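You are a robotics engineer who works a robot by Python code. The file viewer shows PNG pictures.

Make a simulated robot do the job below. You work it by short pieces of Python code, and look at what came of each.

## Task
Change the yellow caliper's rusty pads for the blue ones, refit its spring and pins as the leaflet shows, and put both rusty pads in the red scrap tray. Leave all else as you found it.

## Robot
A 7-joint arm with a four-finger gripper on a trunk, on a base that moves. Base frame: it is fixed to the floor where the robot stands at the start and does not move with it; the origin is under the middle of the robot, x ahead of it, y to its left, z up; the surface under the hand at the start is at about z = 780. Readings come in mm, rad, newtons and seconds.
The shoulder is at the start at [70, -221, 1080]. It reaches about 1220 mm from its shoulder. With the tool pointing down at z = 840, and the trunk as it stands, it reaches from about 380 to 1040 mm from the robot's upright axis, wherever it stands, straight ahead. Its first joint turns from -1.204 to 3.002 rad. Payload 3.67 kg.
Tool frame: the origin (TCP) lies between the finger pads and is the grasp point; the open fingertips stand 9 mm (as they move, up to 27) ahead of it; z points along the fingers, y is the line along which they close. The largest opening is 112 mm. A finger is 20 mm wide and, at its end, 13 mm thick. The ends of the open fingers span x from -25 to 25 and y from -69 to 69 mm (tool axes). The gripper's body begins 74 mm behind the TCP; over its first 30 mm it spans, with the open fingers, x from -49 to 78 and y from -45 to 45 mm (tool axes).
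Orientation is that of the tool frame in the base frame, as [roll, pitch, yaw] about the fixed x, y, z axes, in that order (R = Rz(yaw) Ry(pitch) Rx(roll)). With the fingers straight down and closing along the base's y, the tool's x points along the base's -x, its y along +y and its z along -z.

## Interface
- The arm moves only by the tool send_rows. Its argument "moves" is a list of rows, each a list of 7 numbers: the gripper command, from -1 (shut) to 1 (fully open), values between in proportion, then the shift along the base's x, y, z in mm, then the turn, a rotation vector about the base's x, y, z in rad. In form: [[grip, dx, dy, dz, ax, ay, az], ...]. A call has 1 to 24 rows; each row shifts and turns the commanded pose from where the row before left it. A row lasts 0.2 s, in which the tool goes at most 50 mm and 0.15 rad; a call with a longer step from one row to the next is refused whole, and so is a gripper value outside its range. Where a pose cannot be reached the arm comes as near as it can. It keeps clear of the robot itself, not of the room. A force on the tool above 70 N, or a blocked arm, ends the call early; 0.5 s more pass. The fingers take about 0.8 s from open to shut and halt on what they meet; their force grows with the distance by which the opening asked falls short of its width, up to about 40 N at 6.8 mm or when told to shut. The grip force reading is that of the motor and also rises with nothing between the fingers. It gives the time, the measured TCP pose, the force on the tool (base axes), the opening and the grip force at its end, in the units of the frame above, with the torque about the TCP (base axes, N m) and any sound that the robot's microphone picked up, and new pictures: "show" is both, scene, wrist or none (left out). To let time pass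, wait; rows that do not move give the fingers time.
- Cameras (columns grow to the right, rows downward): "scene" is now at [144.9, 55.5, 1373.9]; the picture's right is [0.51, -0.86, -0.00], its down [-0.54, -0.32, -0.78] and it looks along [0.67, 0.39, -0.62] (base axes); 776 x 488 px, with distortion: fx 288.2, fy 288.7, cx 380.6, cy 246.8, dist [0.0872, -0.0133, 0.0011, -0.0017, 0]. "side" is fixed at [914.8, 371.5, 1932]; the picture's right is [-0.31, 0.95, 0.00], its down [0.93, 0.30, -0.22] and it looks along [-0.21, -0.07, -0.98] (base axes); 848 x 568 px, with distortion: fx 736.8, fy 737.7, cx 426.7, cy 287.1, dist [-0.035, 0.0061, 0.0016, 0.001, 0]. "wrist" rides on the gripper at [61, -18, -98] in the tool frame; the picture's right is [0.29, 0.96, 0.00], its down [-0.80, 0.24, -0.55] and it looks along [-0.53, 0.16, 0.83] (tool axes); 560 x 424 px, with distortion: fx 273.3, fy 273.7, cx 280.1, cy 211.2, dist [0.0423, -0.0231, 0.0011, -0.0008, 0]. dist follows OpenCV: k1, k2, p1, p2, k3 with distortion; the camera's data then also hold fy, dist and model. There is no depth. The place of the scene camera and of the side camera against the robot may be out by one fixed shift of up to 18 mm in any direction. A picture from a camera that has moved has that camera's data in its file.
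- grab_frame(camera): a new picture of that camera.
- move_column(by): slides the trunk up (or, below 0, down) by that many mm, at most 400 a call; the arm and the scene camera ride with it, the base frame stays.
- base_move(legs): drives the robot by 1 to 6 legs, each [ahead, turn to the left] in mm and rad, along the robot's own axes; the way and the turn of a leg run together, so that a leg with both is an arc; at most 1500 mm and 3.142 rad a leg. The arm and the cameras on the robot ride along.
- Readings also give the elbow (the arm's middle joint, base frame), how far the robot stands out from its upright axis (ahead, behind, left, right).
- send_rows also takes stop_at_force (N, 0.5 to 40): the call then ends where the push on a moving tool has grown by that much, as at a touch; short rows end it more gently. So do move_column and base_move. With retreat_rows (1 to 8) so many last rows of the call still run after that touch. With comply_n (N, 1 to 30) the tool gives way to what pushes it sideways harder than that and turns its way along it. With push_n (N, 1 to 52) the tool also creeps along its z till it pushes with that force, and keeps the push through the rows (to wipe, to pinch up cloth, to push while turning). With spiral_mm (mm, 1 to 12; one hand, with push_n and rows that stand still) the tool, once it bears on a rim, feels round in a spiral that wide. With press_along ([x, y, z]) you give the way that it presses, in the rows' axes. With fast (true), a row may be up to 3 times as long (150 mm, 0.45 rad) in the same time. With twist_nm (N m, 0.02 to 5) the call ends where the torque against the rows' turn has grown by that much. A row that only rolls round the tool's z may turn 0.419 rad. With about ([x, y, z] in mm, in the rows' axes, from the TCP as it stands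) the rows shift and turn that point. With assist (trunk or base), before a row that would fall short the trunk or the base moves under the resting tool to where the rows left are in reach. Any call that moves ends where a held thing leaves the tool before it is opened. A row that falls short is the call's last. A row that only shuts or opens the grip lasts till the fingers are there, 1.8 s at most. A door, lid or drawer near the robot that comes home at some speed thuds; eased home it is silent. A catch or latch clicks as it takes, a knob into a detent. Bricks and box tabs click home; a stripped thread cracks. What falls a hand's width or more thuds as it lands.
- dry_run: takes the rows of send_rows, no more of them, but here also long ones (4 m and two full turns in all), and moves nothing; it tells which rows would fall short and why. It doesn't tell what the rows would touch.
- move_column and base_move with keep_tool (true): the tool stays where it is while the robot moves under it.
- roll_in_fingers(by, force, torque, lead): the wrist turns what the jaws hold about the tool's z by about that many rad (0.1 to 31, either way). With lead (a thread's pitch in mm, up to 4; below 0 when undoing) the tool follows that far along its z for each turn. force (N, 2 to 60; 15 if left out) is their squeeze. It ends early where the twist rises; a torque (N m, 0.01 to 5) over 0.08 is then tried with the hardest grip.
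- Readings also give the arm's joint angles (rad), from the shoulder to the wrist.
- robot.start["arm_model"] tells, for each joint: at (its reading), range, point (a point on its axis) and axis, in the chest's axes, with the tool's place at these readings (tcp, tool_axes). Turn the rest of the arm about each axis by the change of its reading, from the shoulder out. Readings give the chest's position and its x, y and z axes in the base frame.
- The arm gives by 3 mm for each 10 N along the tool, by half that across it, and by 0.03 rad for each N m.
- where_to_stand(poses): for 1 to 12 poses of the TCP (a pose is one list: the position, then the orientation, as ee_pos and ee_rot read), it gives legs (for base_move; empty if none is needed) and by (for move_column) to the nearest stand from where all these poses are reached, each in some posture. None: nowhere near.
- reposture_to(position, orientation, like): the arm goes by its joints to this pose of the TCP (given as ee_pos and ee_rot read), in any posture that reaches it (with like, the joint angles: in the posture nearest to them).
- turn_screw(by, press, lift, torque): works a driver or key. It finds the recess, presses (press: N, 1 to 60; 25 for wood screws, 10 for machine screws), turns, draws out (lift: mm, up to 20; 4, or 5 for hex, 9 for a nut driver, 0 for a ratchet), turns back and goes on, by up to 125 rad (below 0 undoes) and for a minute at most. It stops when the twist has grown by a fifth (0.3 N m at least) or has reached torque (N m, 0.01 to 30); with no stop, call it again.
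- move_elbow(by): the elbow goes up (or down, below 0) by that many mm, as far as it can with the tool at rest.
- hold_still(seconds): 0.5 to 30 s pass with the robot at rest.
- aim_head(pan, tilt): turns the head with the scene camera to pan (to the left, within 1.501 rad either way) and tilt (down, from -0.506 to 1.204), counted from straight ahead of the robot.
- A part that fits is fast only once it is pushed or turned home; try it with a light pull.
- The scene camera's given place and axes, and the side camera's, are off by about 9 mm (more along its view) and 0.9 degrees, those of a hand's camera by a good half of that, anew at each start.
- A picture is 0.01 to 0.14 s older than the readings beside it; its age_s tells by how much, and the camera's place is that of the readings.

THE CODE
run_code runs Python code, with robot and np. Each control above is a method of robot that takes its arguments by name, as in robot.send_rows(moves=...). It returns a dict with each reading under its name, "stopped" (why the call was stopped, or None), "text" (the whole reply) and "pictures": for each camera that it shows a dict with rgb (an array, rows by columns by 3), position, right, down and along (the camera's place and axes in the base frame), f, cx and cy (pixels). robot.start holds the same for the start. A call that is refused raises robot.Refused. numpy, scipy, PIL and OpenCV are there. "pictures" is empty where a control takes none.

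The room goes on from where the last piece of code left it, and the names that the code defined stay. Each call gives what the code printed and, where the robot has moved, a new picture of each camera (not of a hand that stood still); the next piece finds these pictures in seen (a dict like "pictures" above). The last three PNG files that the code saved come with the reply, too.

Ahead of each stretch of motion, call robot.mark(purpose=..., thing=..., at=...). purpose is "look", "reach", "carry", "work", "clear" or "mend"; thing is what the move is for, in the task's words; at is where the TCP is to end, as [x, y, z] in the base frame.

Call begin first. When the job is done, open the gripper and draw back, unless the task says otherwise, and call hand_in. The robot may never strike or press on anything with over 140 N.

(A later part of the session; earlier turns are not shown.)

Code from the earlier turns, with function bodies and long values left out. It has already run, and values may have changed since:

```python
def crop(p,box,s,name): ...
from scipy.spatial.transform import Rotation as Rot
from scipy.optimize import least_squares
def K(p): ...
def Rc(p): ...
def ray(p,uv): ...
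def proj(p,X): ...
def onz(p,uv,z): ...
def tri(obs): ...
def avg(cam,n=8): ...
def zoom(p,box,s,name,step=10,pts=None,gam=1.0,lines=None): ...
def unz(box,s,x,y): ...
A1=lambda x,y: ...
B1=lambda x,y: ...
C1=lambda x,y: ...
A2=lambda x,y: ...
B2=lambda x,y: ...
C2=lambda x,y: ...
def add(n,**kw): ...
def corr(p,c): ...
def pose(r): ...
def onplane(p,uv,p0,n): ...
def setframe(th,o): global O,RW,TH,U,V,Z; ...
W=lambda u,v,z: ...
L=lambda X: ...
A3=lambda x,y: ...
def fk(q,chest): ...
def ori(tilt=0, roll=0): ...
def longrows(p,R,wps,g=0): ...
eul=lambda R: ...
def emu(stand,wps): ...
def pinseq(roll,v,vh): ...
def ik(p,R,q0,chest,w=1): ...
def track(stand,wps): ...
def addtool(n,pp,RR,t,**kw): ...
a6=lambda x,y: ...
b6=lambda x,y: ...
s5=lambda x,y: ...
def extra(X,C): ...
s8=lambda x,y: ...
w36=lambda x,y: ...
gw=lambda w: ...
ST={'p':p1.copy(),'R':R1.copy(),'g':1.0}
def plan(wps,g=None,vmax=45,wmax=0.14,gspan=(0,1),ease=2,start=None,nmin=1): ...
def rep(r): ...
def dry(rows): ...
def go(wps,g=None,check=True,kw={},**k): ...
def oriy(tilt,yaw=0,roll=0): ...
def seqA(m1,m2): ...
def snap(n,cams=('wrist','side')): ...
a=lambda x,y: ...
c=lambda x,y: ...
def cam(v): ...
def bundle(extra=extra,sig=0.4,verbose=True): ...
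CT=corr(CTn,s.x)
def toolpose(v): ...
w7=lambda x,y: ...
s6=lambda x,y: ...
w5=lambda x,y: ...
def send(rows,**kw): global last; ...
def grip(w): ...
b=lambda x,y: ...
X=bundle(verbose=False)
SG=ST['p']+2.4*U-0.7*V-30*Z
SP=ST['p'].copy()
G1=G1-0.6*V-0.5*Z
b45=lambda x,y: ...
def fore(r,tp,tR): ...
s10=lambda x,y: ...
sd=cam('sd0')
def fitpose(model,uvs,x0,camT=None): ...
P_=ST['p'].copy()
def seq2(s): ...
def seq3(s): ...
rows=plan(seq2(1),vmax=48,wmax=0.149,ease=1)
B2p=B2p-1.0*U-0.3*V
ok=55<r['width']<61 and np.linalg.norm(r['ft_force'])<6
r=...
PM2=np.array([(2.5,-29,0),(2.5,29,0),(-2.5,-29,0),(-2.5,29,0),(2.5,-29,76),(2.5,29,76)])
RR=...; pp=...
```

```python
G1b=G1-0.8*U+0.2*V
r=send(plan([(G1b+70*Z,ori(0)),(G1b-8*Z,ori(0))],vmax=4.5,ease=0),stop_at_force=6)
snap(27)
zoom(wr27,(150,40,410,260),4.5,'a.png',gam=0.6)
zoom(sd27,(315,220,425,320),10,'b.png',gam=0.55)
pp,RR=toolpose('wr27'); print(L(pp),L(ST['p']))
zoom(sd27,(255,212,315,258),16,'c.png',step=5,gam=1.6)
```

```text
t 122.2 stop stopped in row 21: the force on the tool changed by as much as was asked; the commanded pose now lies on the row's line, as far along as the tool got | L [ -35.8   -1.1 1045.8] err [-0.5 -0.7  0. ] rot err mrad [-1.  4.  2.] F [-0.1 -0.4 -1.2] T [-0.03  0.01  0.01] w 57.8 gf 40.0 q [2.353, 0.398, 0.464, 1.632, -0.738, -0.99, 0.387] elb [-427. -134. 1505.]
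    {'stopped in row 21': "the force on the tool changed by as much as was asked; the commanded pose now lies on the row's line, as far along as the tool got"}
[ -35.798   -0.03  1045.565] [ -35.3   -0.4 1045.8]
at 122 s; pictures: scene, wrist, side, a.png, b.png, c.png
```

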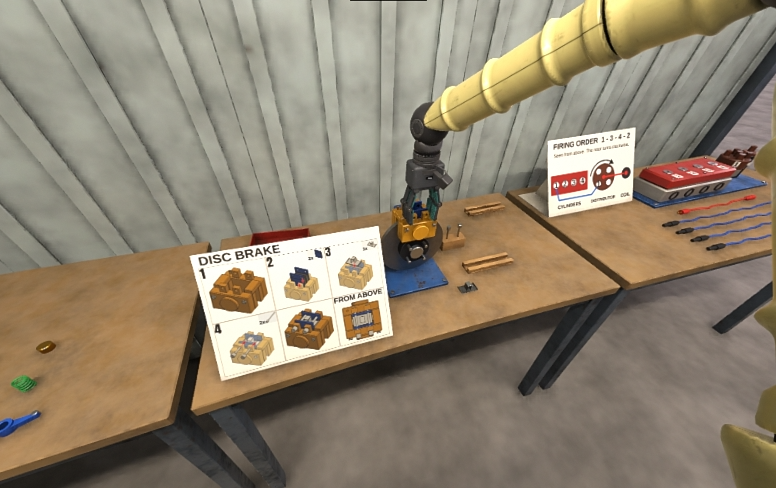

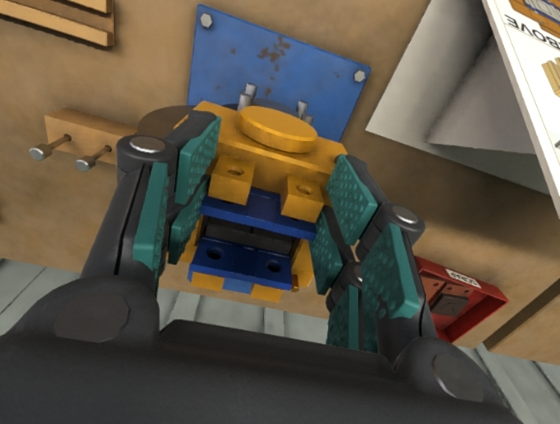

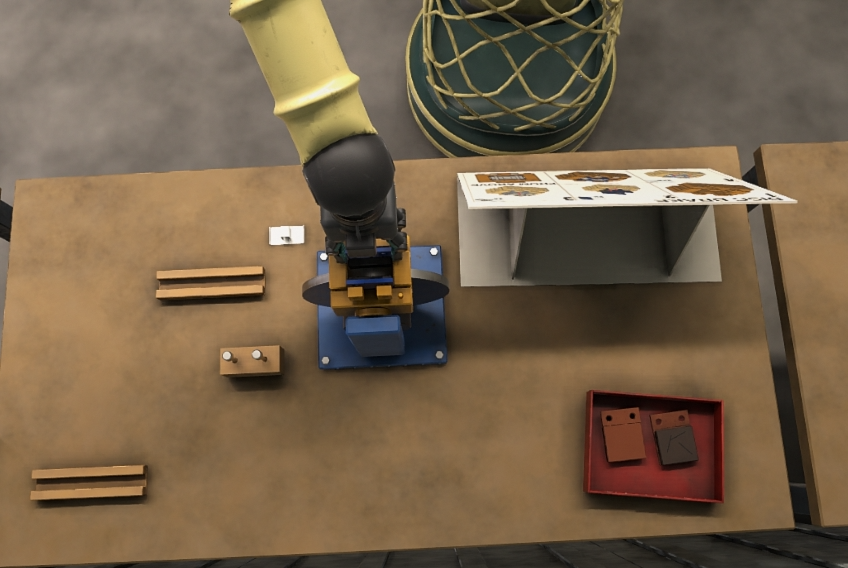

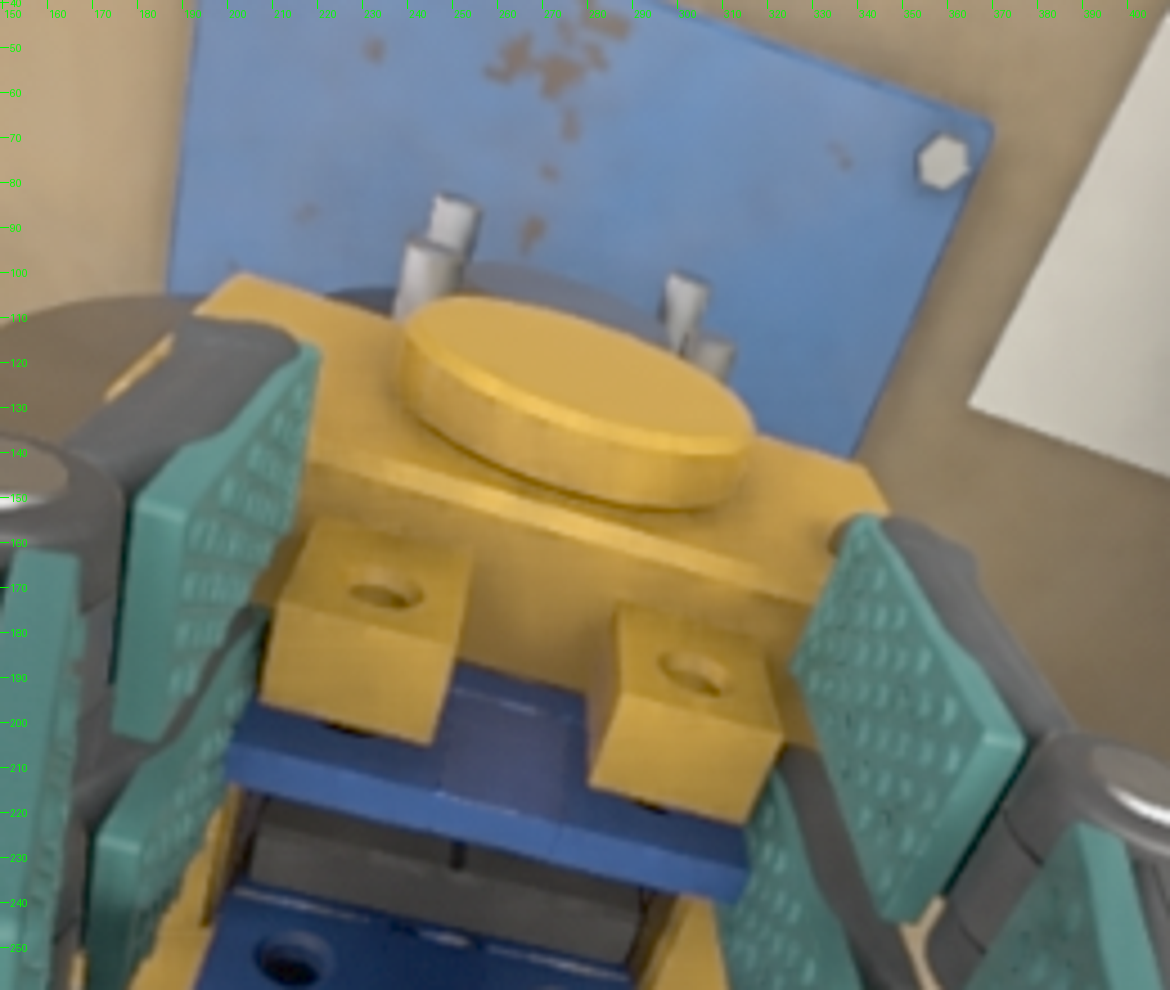

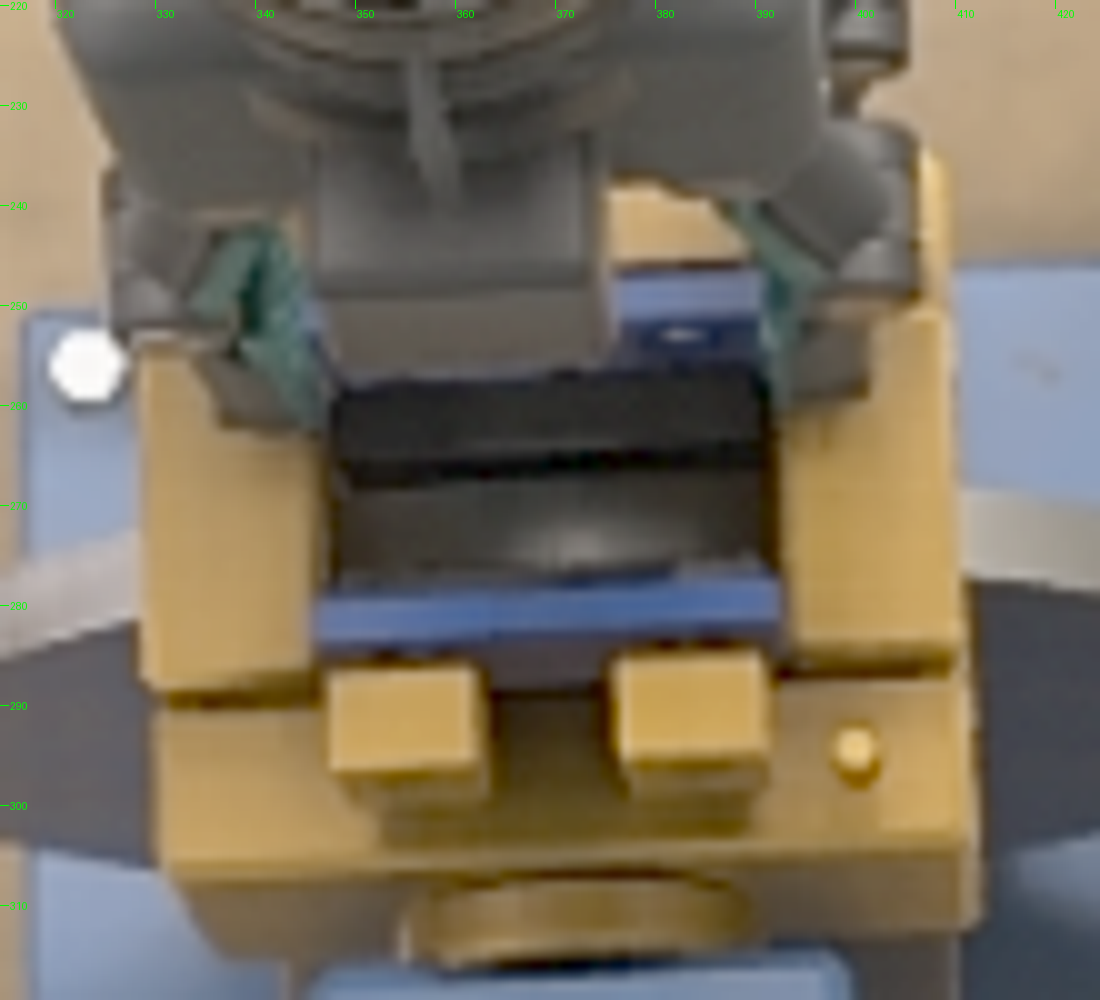

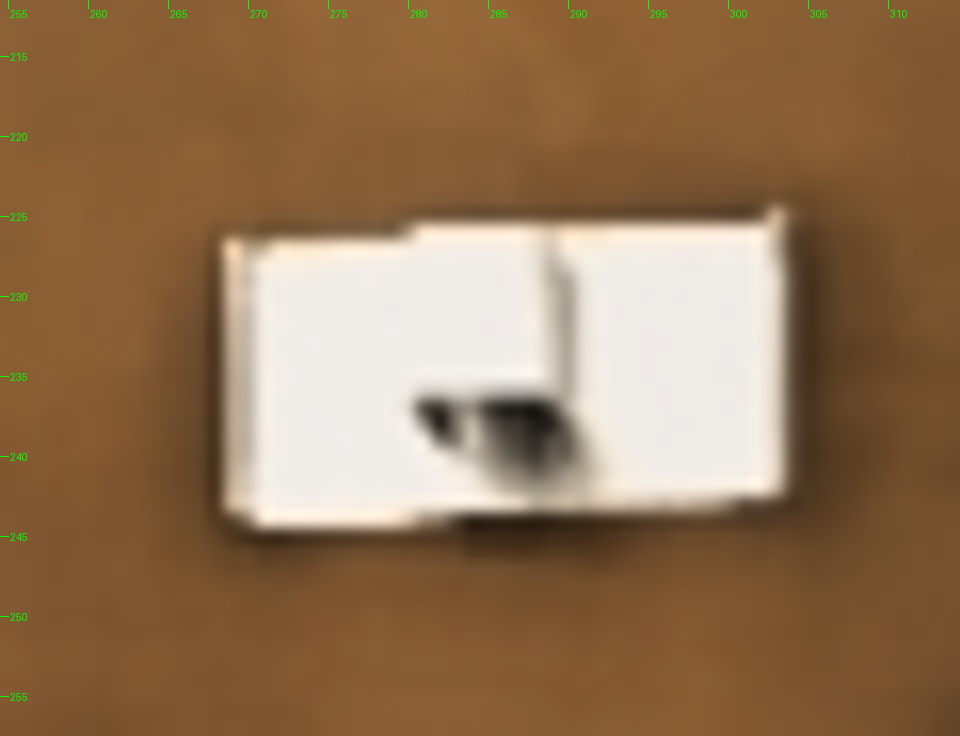

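```python
P_=ST['p'].copy()
robot.mark(purpose='clear',thing="second blue pad",at=(P_+35*Z).tolist())
send(grip(72))
robot.mark(purpose='reach',thing="spring",at=SP.tolist())
go([(P_+33*Z,ori(0)),(W(-85,-50,1080),ori(6)),(W(-122,-130,980),ori(19)),(SP+28*Z,ori(30))],gw(26),gspan=(0.35,0.85))
snap(28)
zoom(wr28,(170,0,400,200),5,'a.png',gam=0.8)
zoom(sd28,(315,220,425,320),10,'b.png',gam=0.55)
for v in ('wr15','wr28'):
    pp,RR=toolpose(v); print(L(pp),L(ST['p']))
```

```text
t 122.8 stop None | L [ -35.1    0.9 1045.2] err [ 0.2  1.3 -0.6] rot err mrad [-1.  4.  2.] F [-0.2  0.1 -0.2] T [-0.03  0.01  0.03] w 71.6 gf 0.0 q [2.353, 0.398, 0.464, 1.634, -0.737, -0.99, 0.389] elb [-427. -134. 1510.]
    {'mean force': [-0.37, -0.01, -0.21]}
t 125.7 stop None | L [-123.9 -150.4  856.2] err [ 1.1 -0.4  0.1] rot err mrad [-5.  1.  3.] F [-0.2  0.6  0.4] T [-0.   -0.03  0.01] w 25.9 gf 0.0 q [2.276, 0.133, -0.26, 1.998, -0.96, 0.377, 0.6] elb [-365.  -35. 1499.]
[-125.544 -148.326  829.018] [-125.  -150.   856.1]
[-125.238 -150.943  856.368] [-125.  -150.   856.1]
at 126 s; pictures: scene, wrist, side, a.png, b.png
```

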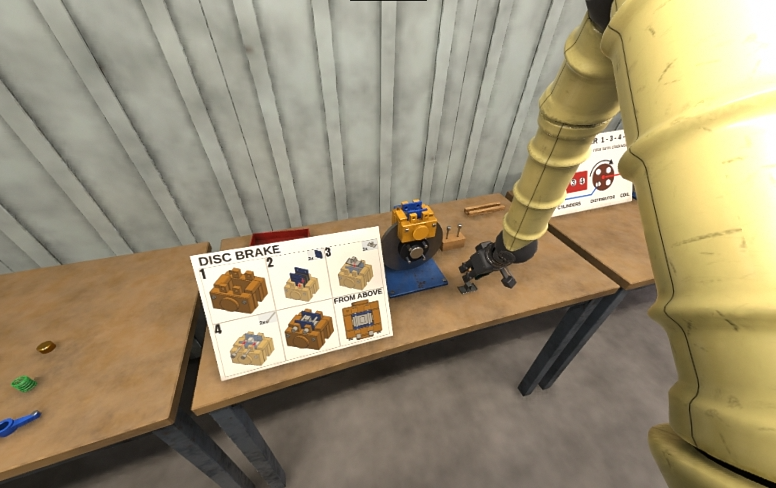

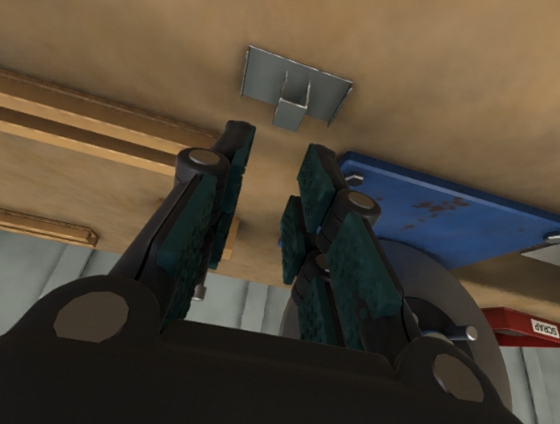

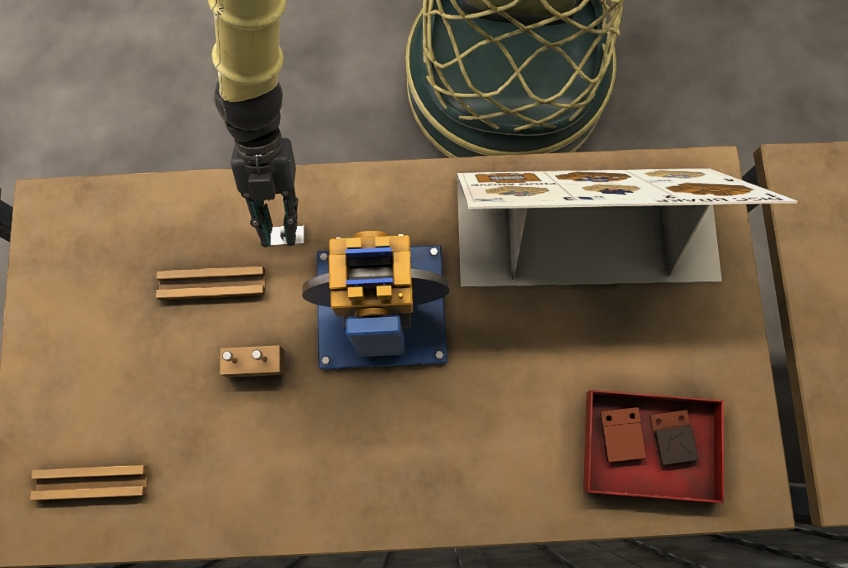

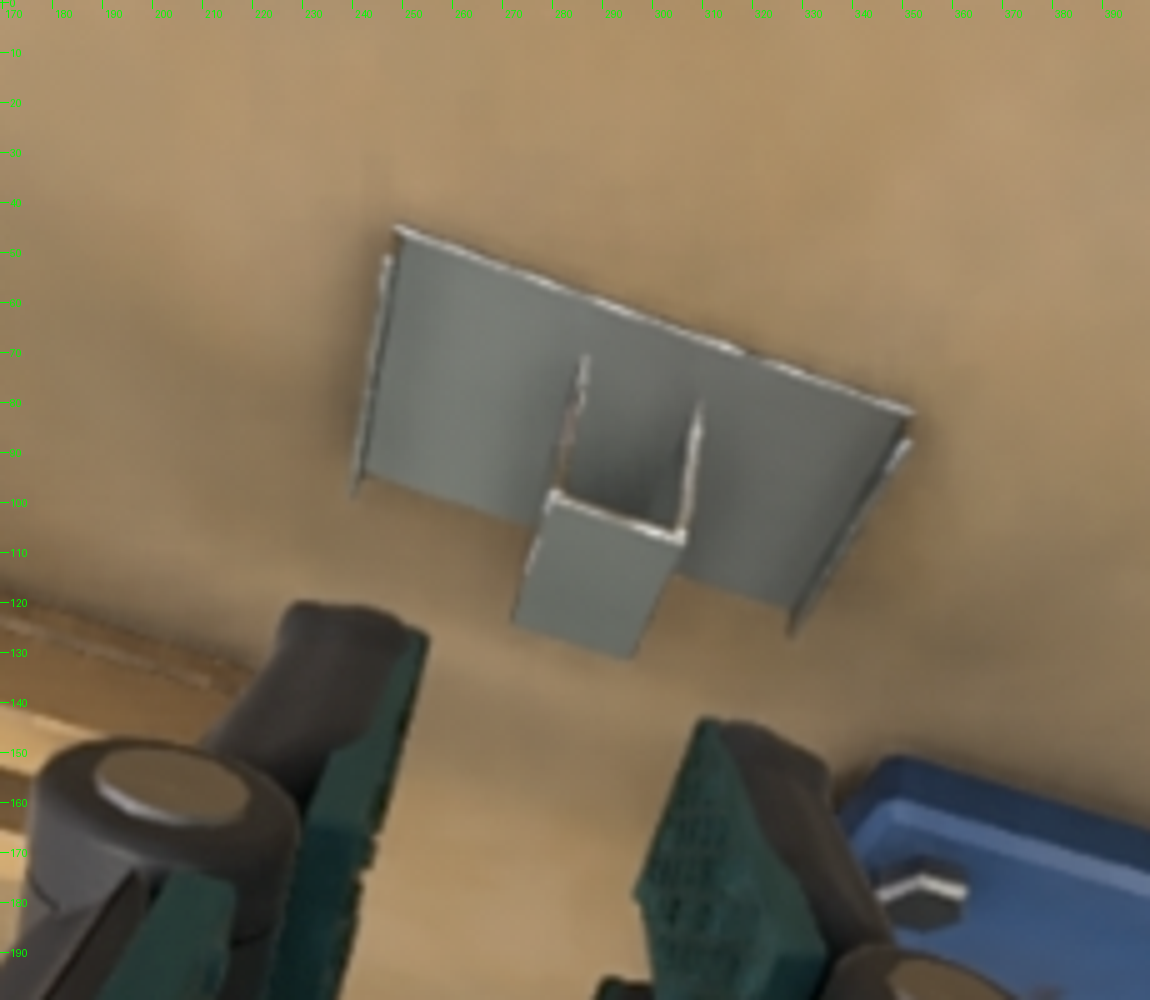

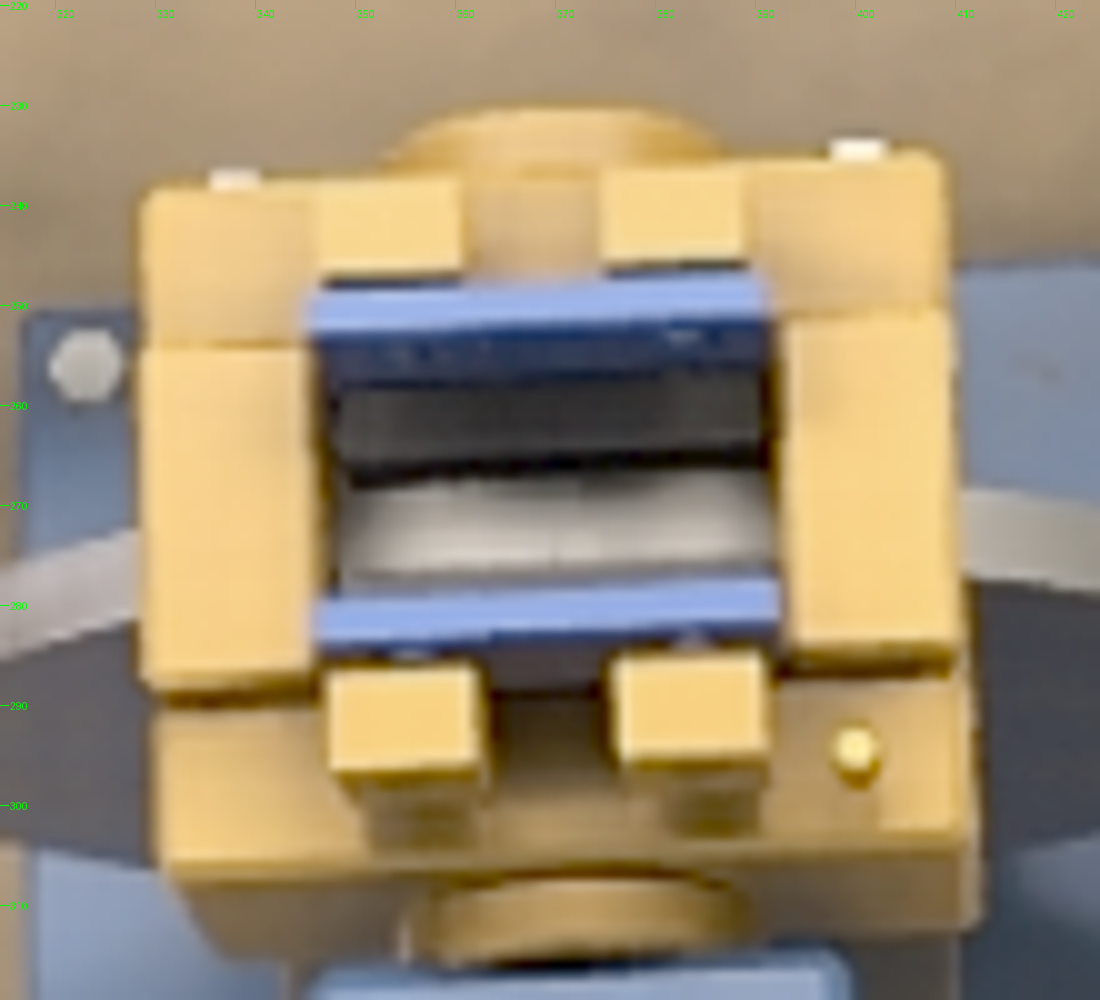

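```python
b0=lambda x,y:unz((170,0),5,x,y)
R30=RW.T@ori(30)   # tool axes in bench axes
CB=dict(CT); CB['position']=R30@CT['position']; CB['right'],CB['down'],CB['along']=Rc(CT)@R30.T
def SM(h,a,bb): return np.array([(-9,-7,0),(-9,7,0),(9,7,0),(9,-7,0),(-a,-bb,-h),(-a,bb,-h),(a,bb-1,-h),(a,-bb+1,-h)],float)
u28=np.array([b0(*qq) for qq in [(551,494),(688,540),(634,660),(511,623),(395,228),(915,414),(792,608),(364,474)]])
s=least_squares(lambda x:np.r_[(proj(CB,Rot.from_rotvec(x[3:6]).apply(SM(*x[6:]))+x[:3])-u28).ravel()/0.4,x[3:5]/0.005],[0,0,-53,0,0,0,21,14,28],x_scale='jac'); print(s.x,s.fun.round(1)); SMm=SM(*s.x[6:])
for nm,qs,idx in [('wr14',[(490,727),(630,764),(580,876),(460,847),(308,430),(886,615)],[0,1,2,3,4,5]),('wr15',[(492,707),(637,744),(578,870),(460,843),(316,428),(878,607)],[0,1,2,3,4,5])]:
    print(nm,fitpose(SMm[idx],np.array([b0(*qq) for qq in qs]),np.array([0,0,-25,0,0,0.]),CB))
```

```text
[ -1.639   1.779 -54.746  -0.      0.001   0.     21.291  14.743  27.892] [ 0.8  0.2 -0.  -0.8 -0.7  0.4 -0.1  0.2 -0.4  0.6  0.2 -0.6 -0.3  0.8
  0.5 -0.7 -0.   0.2]
wr14 (array([ -0.982,   0.352, -25.626,  -0.008,  -0.011,   0.01 ]), array([-0.7, -0.4,  1.5,  0.6,  0.8,  0. , -2.1, -1.3,  0.2,  1.1,  0.2,
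       -0.1]))
wr15 (array([ -0.87 ,   0.394, -27.215,  -0.01 ,  -0.091,   0.006]), array([-0.2, -0.2,  0.7,  0.9,  1.4, -0.1, -1.7, -1.8, -0.4,  0.8,  0.2,
        0.2]))
at 126 s; pictures: none, as the robot has not moved
```

```python
SP2=ST['p']-0.4*U+1.2*V-30.2*Z
r=send(plan([(SP2,ori(30))],vmax=11)+grip(0)); snap(29,('wrist',))
ok=13<r['width']<15 and np.linalg.norm(r['ft_force'])<6
if ok:
    robot.mark(purpose='carry',thing="spring",at=SG.tolist())
    go([(SP2+30*Z,ori(30)),(W(-112,-138,1020),ori(30)),(W(-50,-70,1105),ori(30)),(SG+34*Z,ori(30))],vmax=42)
snap(30)
zoom(wr29,(170,0,400,200),5,'a.png',gam=0.8)
zoom(wr30,(170,0,400,200),5,'b.png',gam=0.7)
zoom(sd30,(315,220,425,320),10,'c.png',gam=0.7)
pp,RR=toolpose('wr30'); print(L(pp),L(ST['p']))
```

```text
t 127.6 stop None | L [-125.7 -149.3  824.9] err [-0.3 -0.5 -1. ] rot err mrad [-7.  2.  3.] F [-0.5  0.1 -0.3] T [-0.01 -0.01  0.  ] w 14.0 gf 39.7 q [2.211, 0.106, -0.271, 1.984, -0.899, 0.428, 0.567] elb [-341.  -29. 1473.]
t 130.6 stop None | L [   2.4   -2.3 1093.9] err [-0.4 -1.6  0. ] rot err mrad [-7.  2.  3.] F [-0.2  0.7 -0.2] T [-0.01 -0.02  0.  ] w 14.0 gf 39.6 q [2.532, 0.335, 0.293, 1.829, -1.019, -0.394, 0.67] elb [-481. -104. 1574.]
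[   0.304   -1.582 1093.166] [   2.751   -0.7   1093.883]
at 131 s; pictures: scene, wrist, side, a.png, b.png, c.png
```

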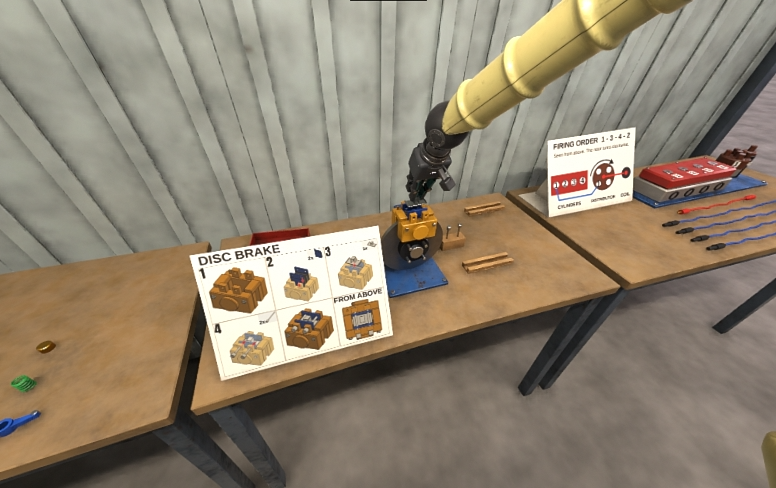

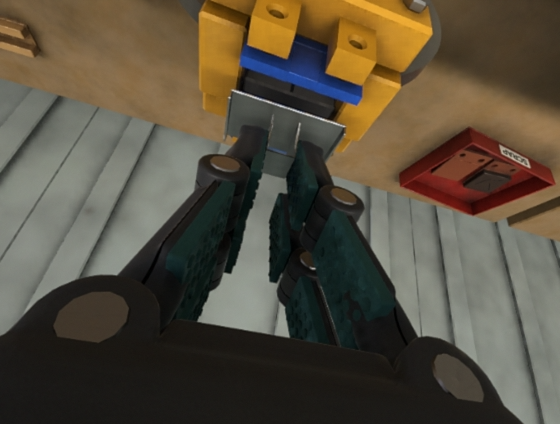

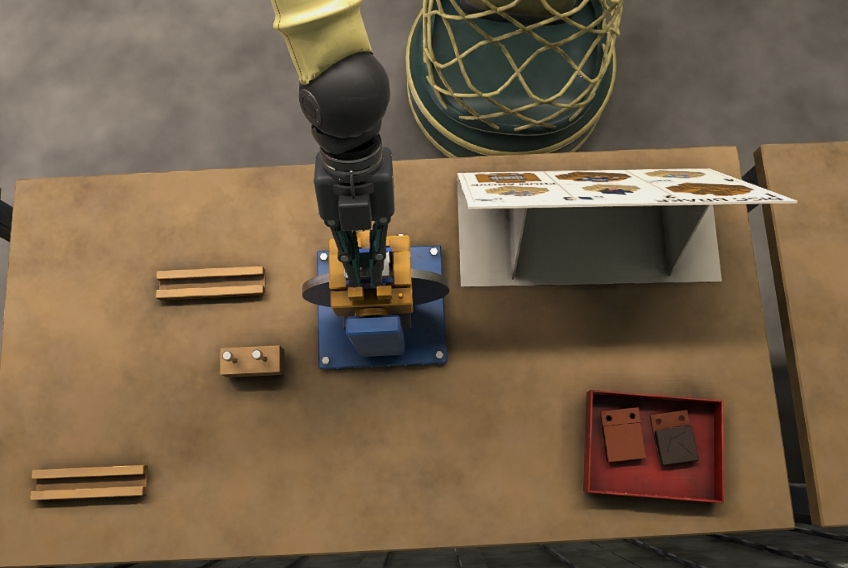

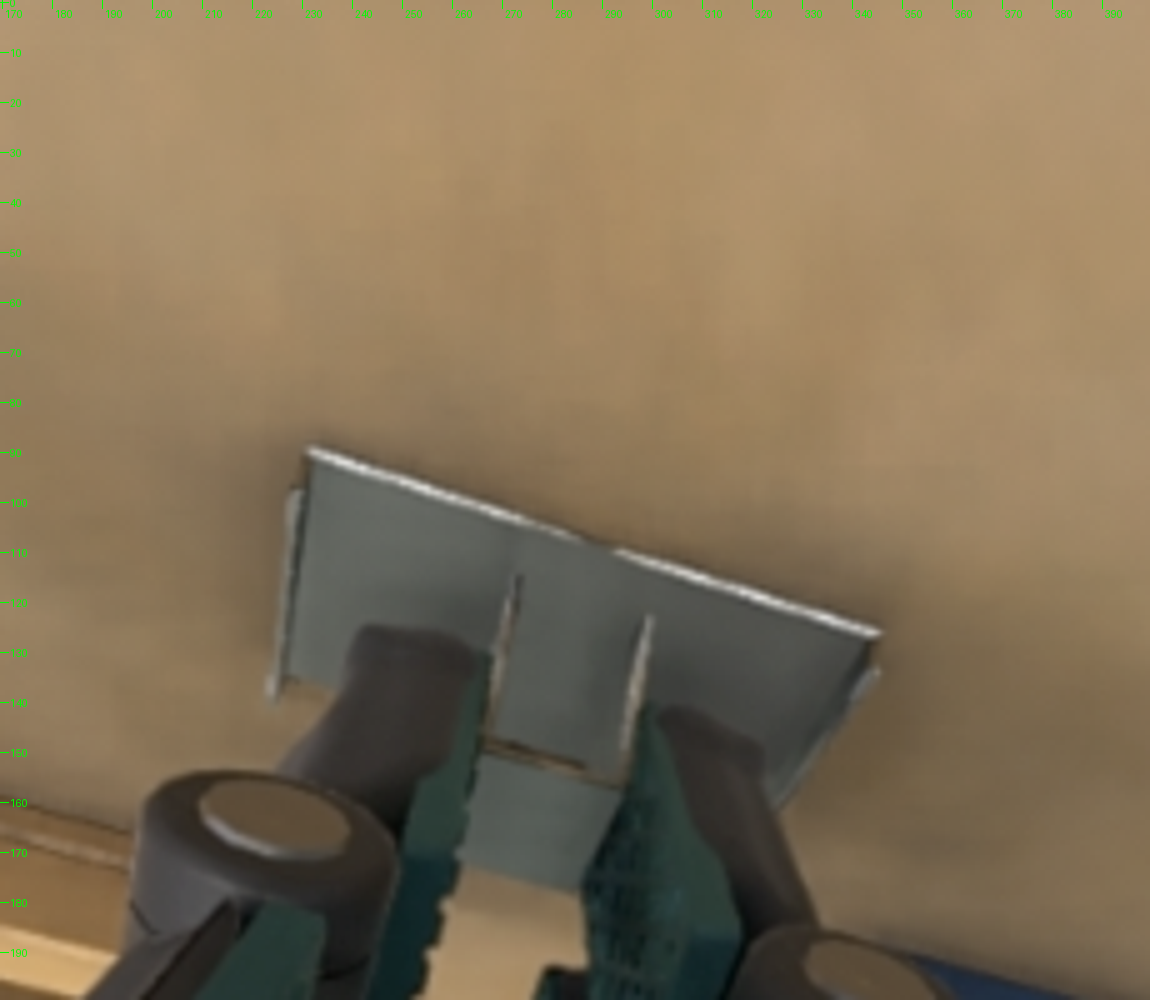

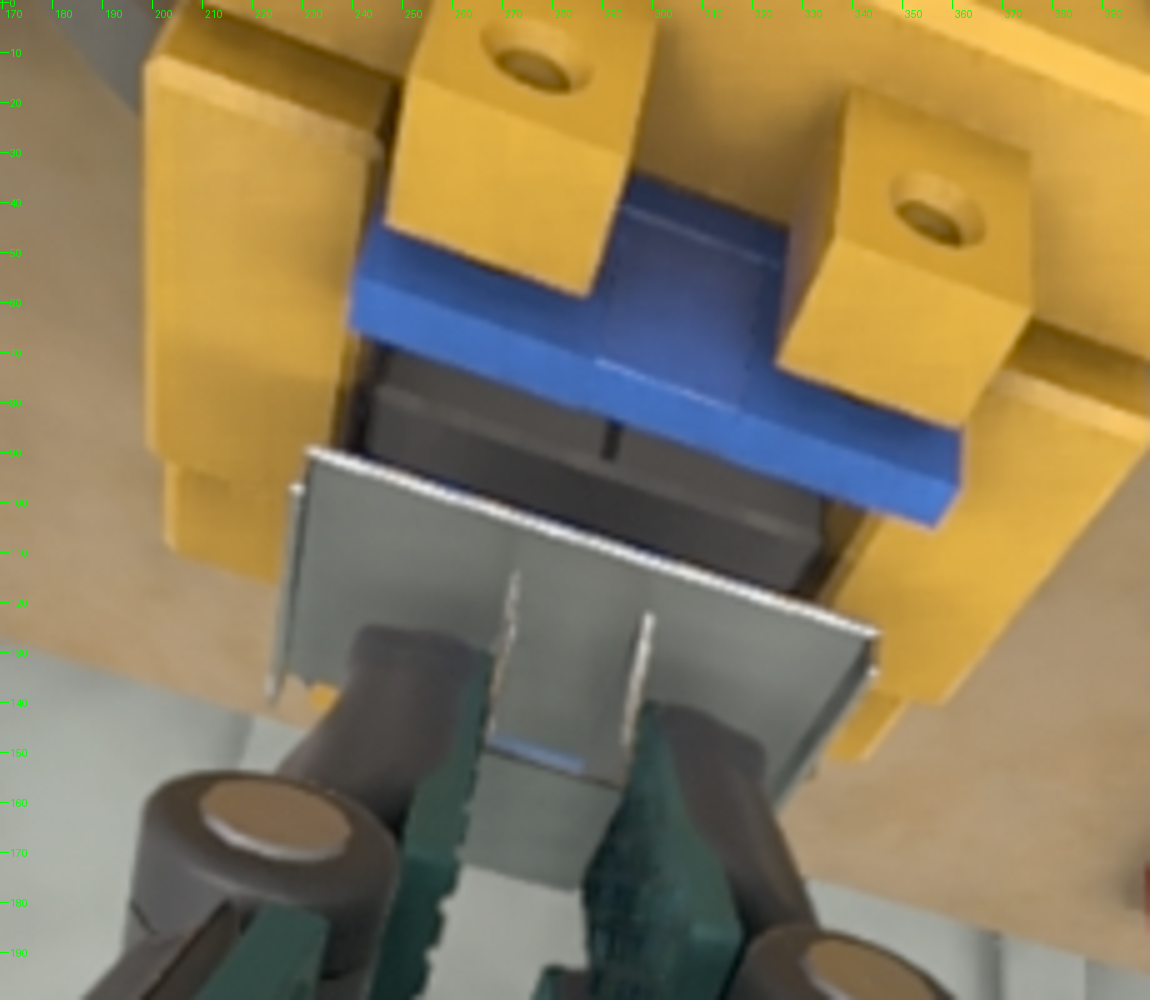

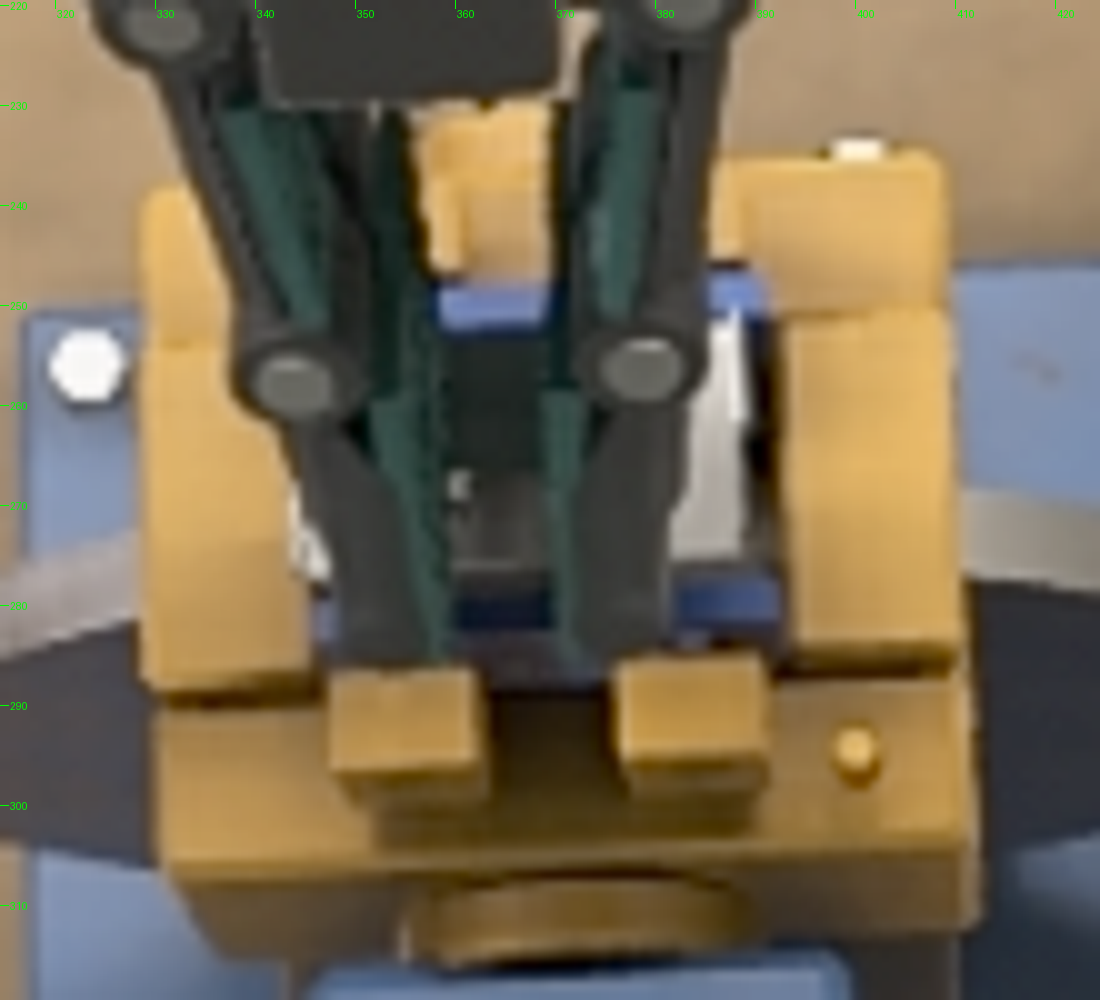

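```python
x,e=fitpose(SMm[[0,1,2,3,4,5,7]],np.array([b0(*qq) for qq in [(482,750),(627,788),(578,891),(455,862),(307,451),(882,634),(286,676)]]),np.array([0,0,-25,0,0,0.]),CB); print(x,e)
pp,RR=toolpose('wr30'); Pw=L(pp+((Rot.from_rotvec(x[3:]).apply(SMm)+x[:3])@R30)@RR.T); print(Pw.round(1),Pw[4:].mean(0))
c=cam('wr30')
print('lugs',[L(onz(c,b0(*qq),1033.4)).round(1) for qq in [(502,189),(900,335)]],'padF inner',[L(onz(c,b0(*qq),1036.2)).round(1) for qq in [(350,329),(936,528)]])
print('side spring',[L(onz(sd,s10(*qq),Pw[4:,2].mean())).round(1) for qq in [(742,316),(748,556),(297,577)]],'pads inner',[L(onz(sd,s10(*qq),1036.2)).round(1) for qq in [(308,338),(768,315),(315,600),(780,577)]])
```

```text
[  0.218   0.455 -24.214  -0.015   0.011  -0.001] [ 0.1 -0.4  1.2  0.3  0.2  0.3 -1.9 -1.  -0.4  0.8  0.1 -0.   0.6  0. ]
[[  -8.5   -8.3 1069.2]
 [  -8.6    5.7 1068.9]
 [   9.4    5.8 1068.7]
 [   9.5   -8.2 1069. ]
 [ -14.5  -29.6 1048.4]
 [ -14.7   26.1 1047.3]
 [  14.8   25.2 1046.9]
 [  15.   -28.5 1048. ]] [   0.185   -1.7   1047.665]
lugs [array([ -33.5,  -18.5, 1033.4]), array([ -33.6,   17.4, 1033.4])] padF inner [array([ -18.5,  -28.8, 1036.2]), array([ -18.9,   29.1, 1036.2])]
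side spring [array([ -14.1,   26.7, 1047.7]), array([  16.5,   26.3, 1047.7]), array([  16.5,  -29.2, 1047.7])] pads inner [array([ -17.2,  -28.3, 1036.2]), array([ -17.3,   29.5, 1036.2]), array([  16.7,  -28.2, 1036.2]), array([  16.6,   29.7, 1036.2])]
at 131 s; pictures: none, as the robot has not moved
```

```python
SG2=SG-1.3*U+1.2*V
r=send(plan([(SG2+27*Z,ori(30)),(SG2-6*Z,ori(30))],vmax=3,ease=0),stop_at_force=3)
snap(31)
zoom(wr31,(170,20,400,220),5,'b.png',gam=0.7)
zoom(sd31,(315,220,425,320),10,'c.png',gam=0.7)
pp,RR=toolpose('wr31'); print(L(pp),L(ST['p']))
```

```text
t 133.8 stop stopped in row 14: the force on the tool changed by as much as was asked; the commanded pose now lies on the row's line, as far along as the tool got | L [   2.3   -0.3 1058.7] err [ 0.9 -0.8  0. ] rot err mrad [-5.  1.  3.] F [-1.  -0.5  1.5] T [ 0.04 -0.01 -0.01] w 14.0 gf 39.4 q [2.499, 0.297, 0.257, 1.841, -1.058, -0.321, 0.728] elb [-461.  -86. 1570.]
    {'stopped in row 14': "the force on the tool changed by as much as was asked; the commanded pose now lies on the row's line, as far along as the tool got"}
[   0.797   -1.228 1059.624] [   1.451    0.5   1058.7  ]
at 134 s; pictures: scene, wrist, side, b.png, c.png
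```

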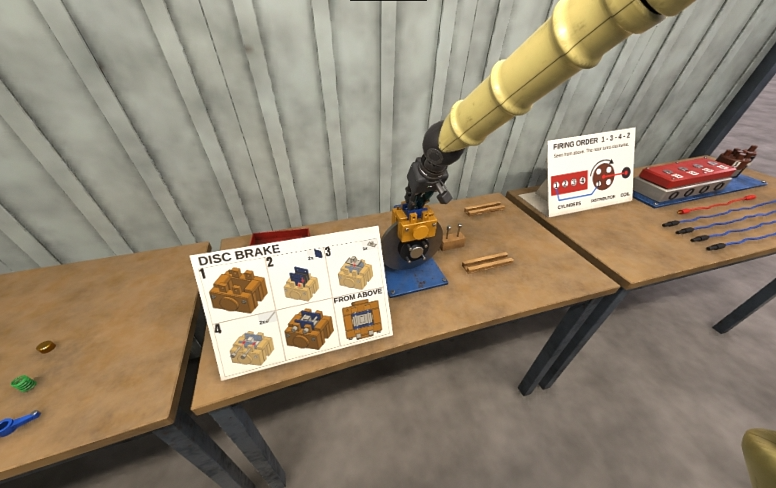

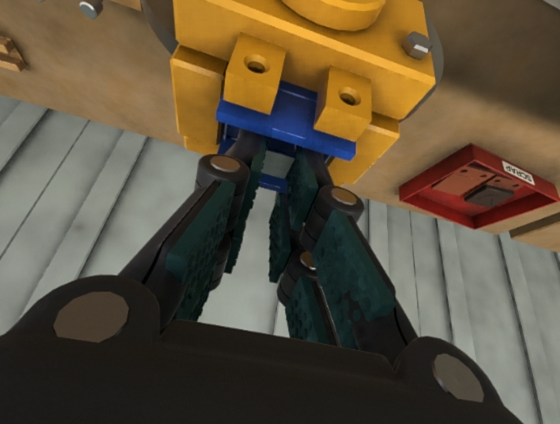

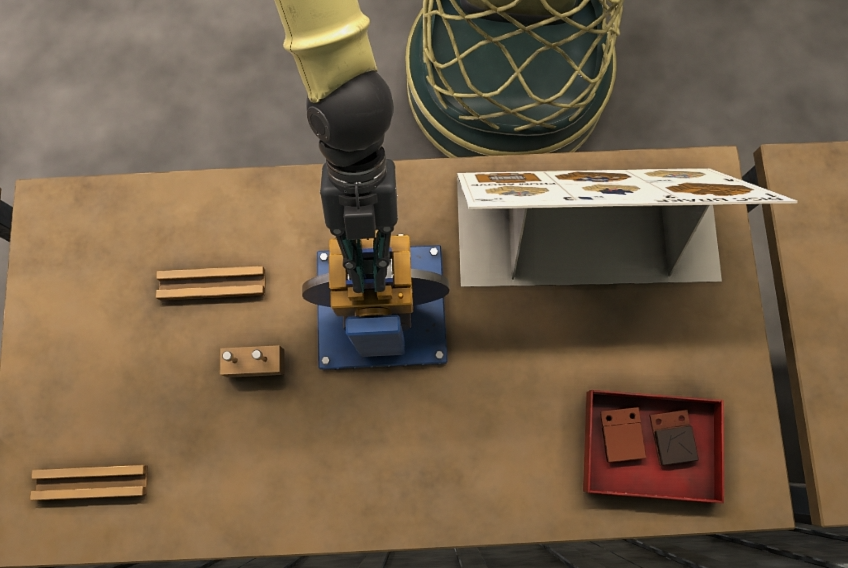

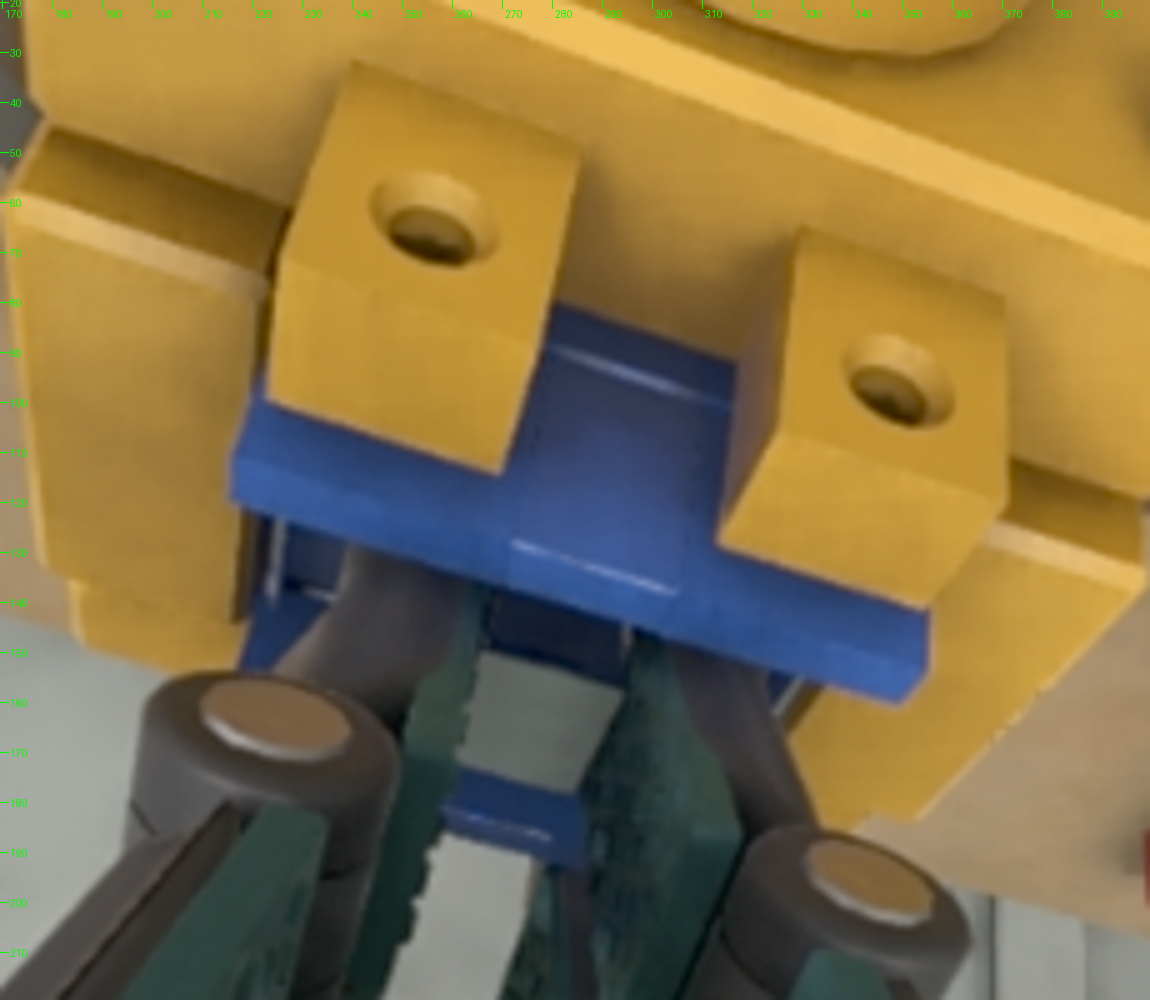

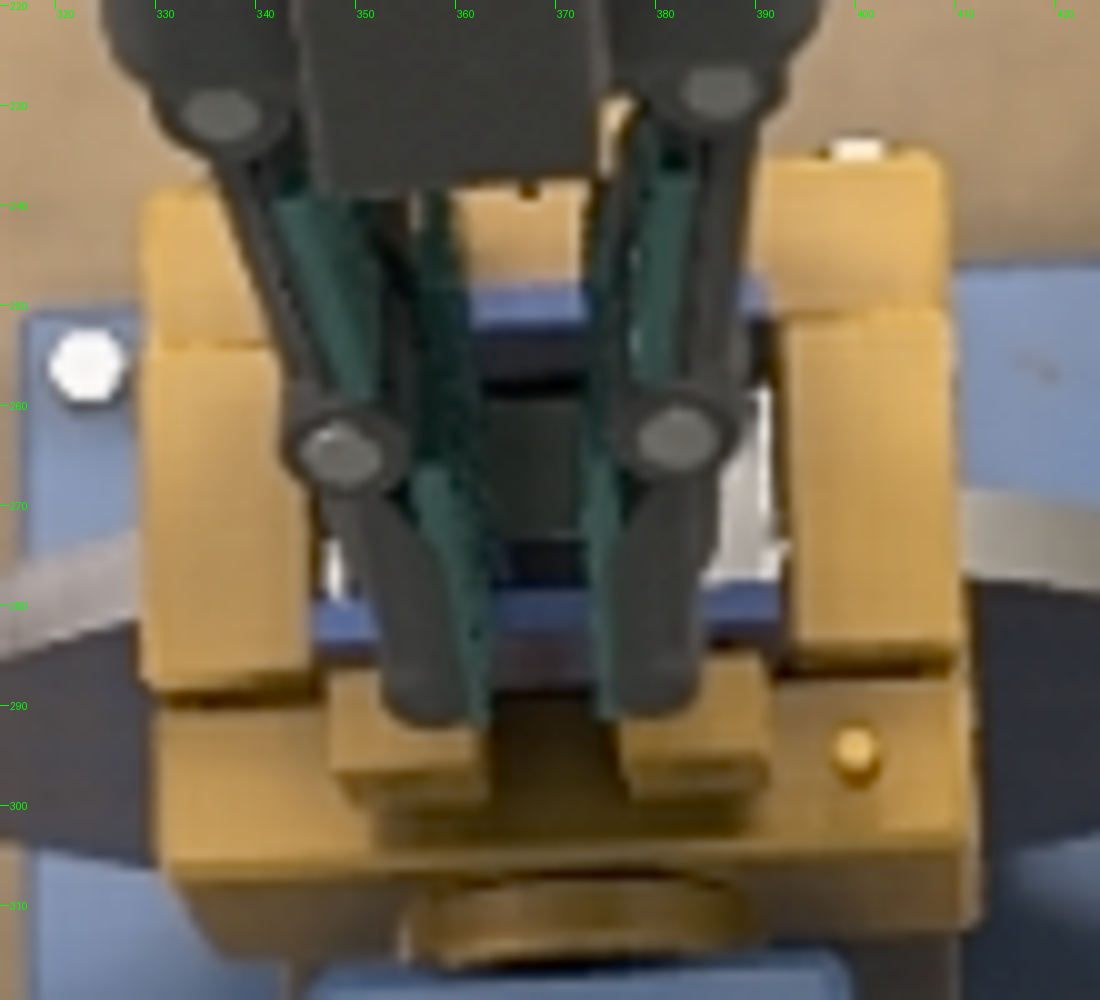

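```python
zoom(sd31,(212,338,292,384),14,'a.png',step=5)
zoom(wr24,(10,65,150,150),8,'b.png',gam=0.8)
zoom(wr27,(15,95,155,180),8,'c.png',gam=0.8)
```

```text
at 134 s; pictures: a.png, b.png, c.png
```

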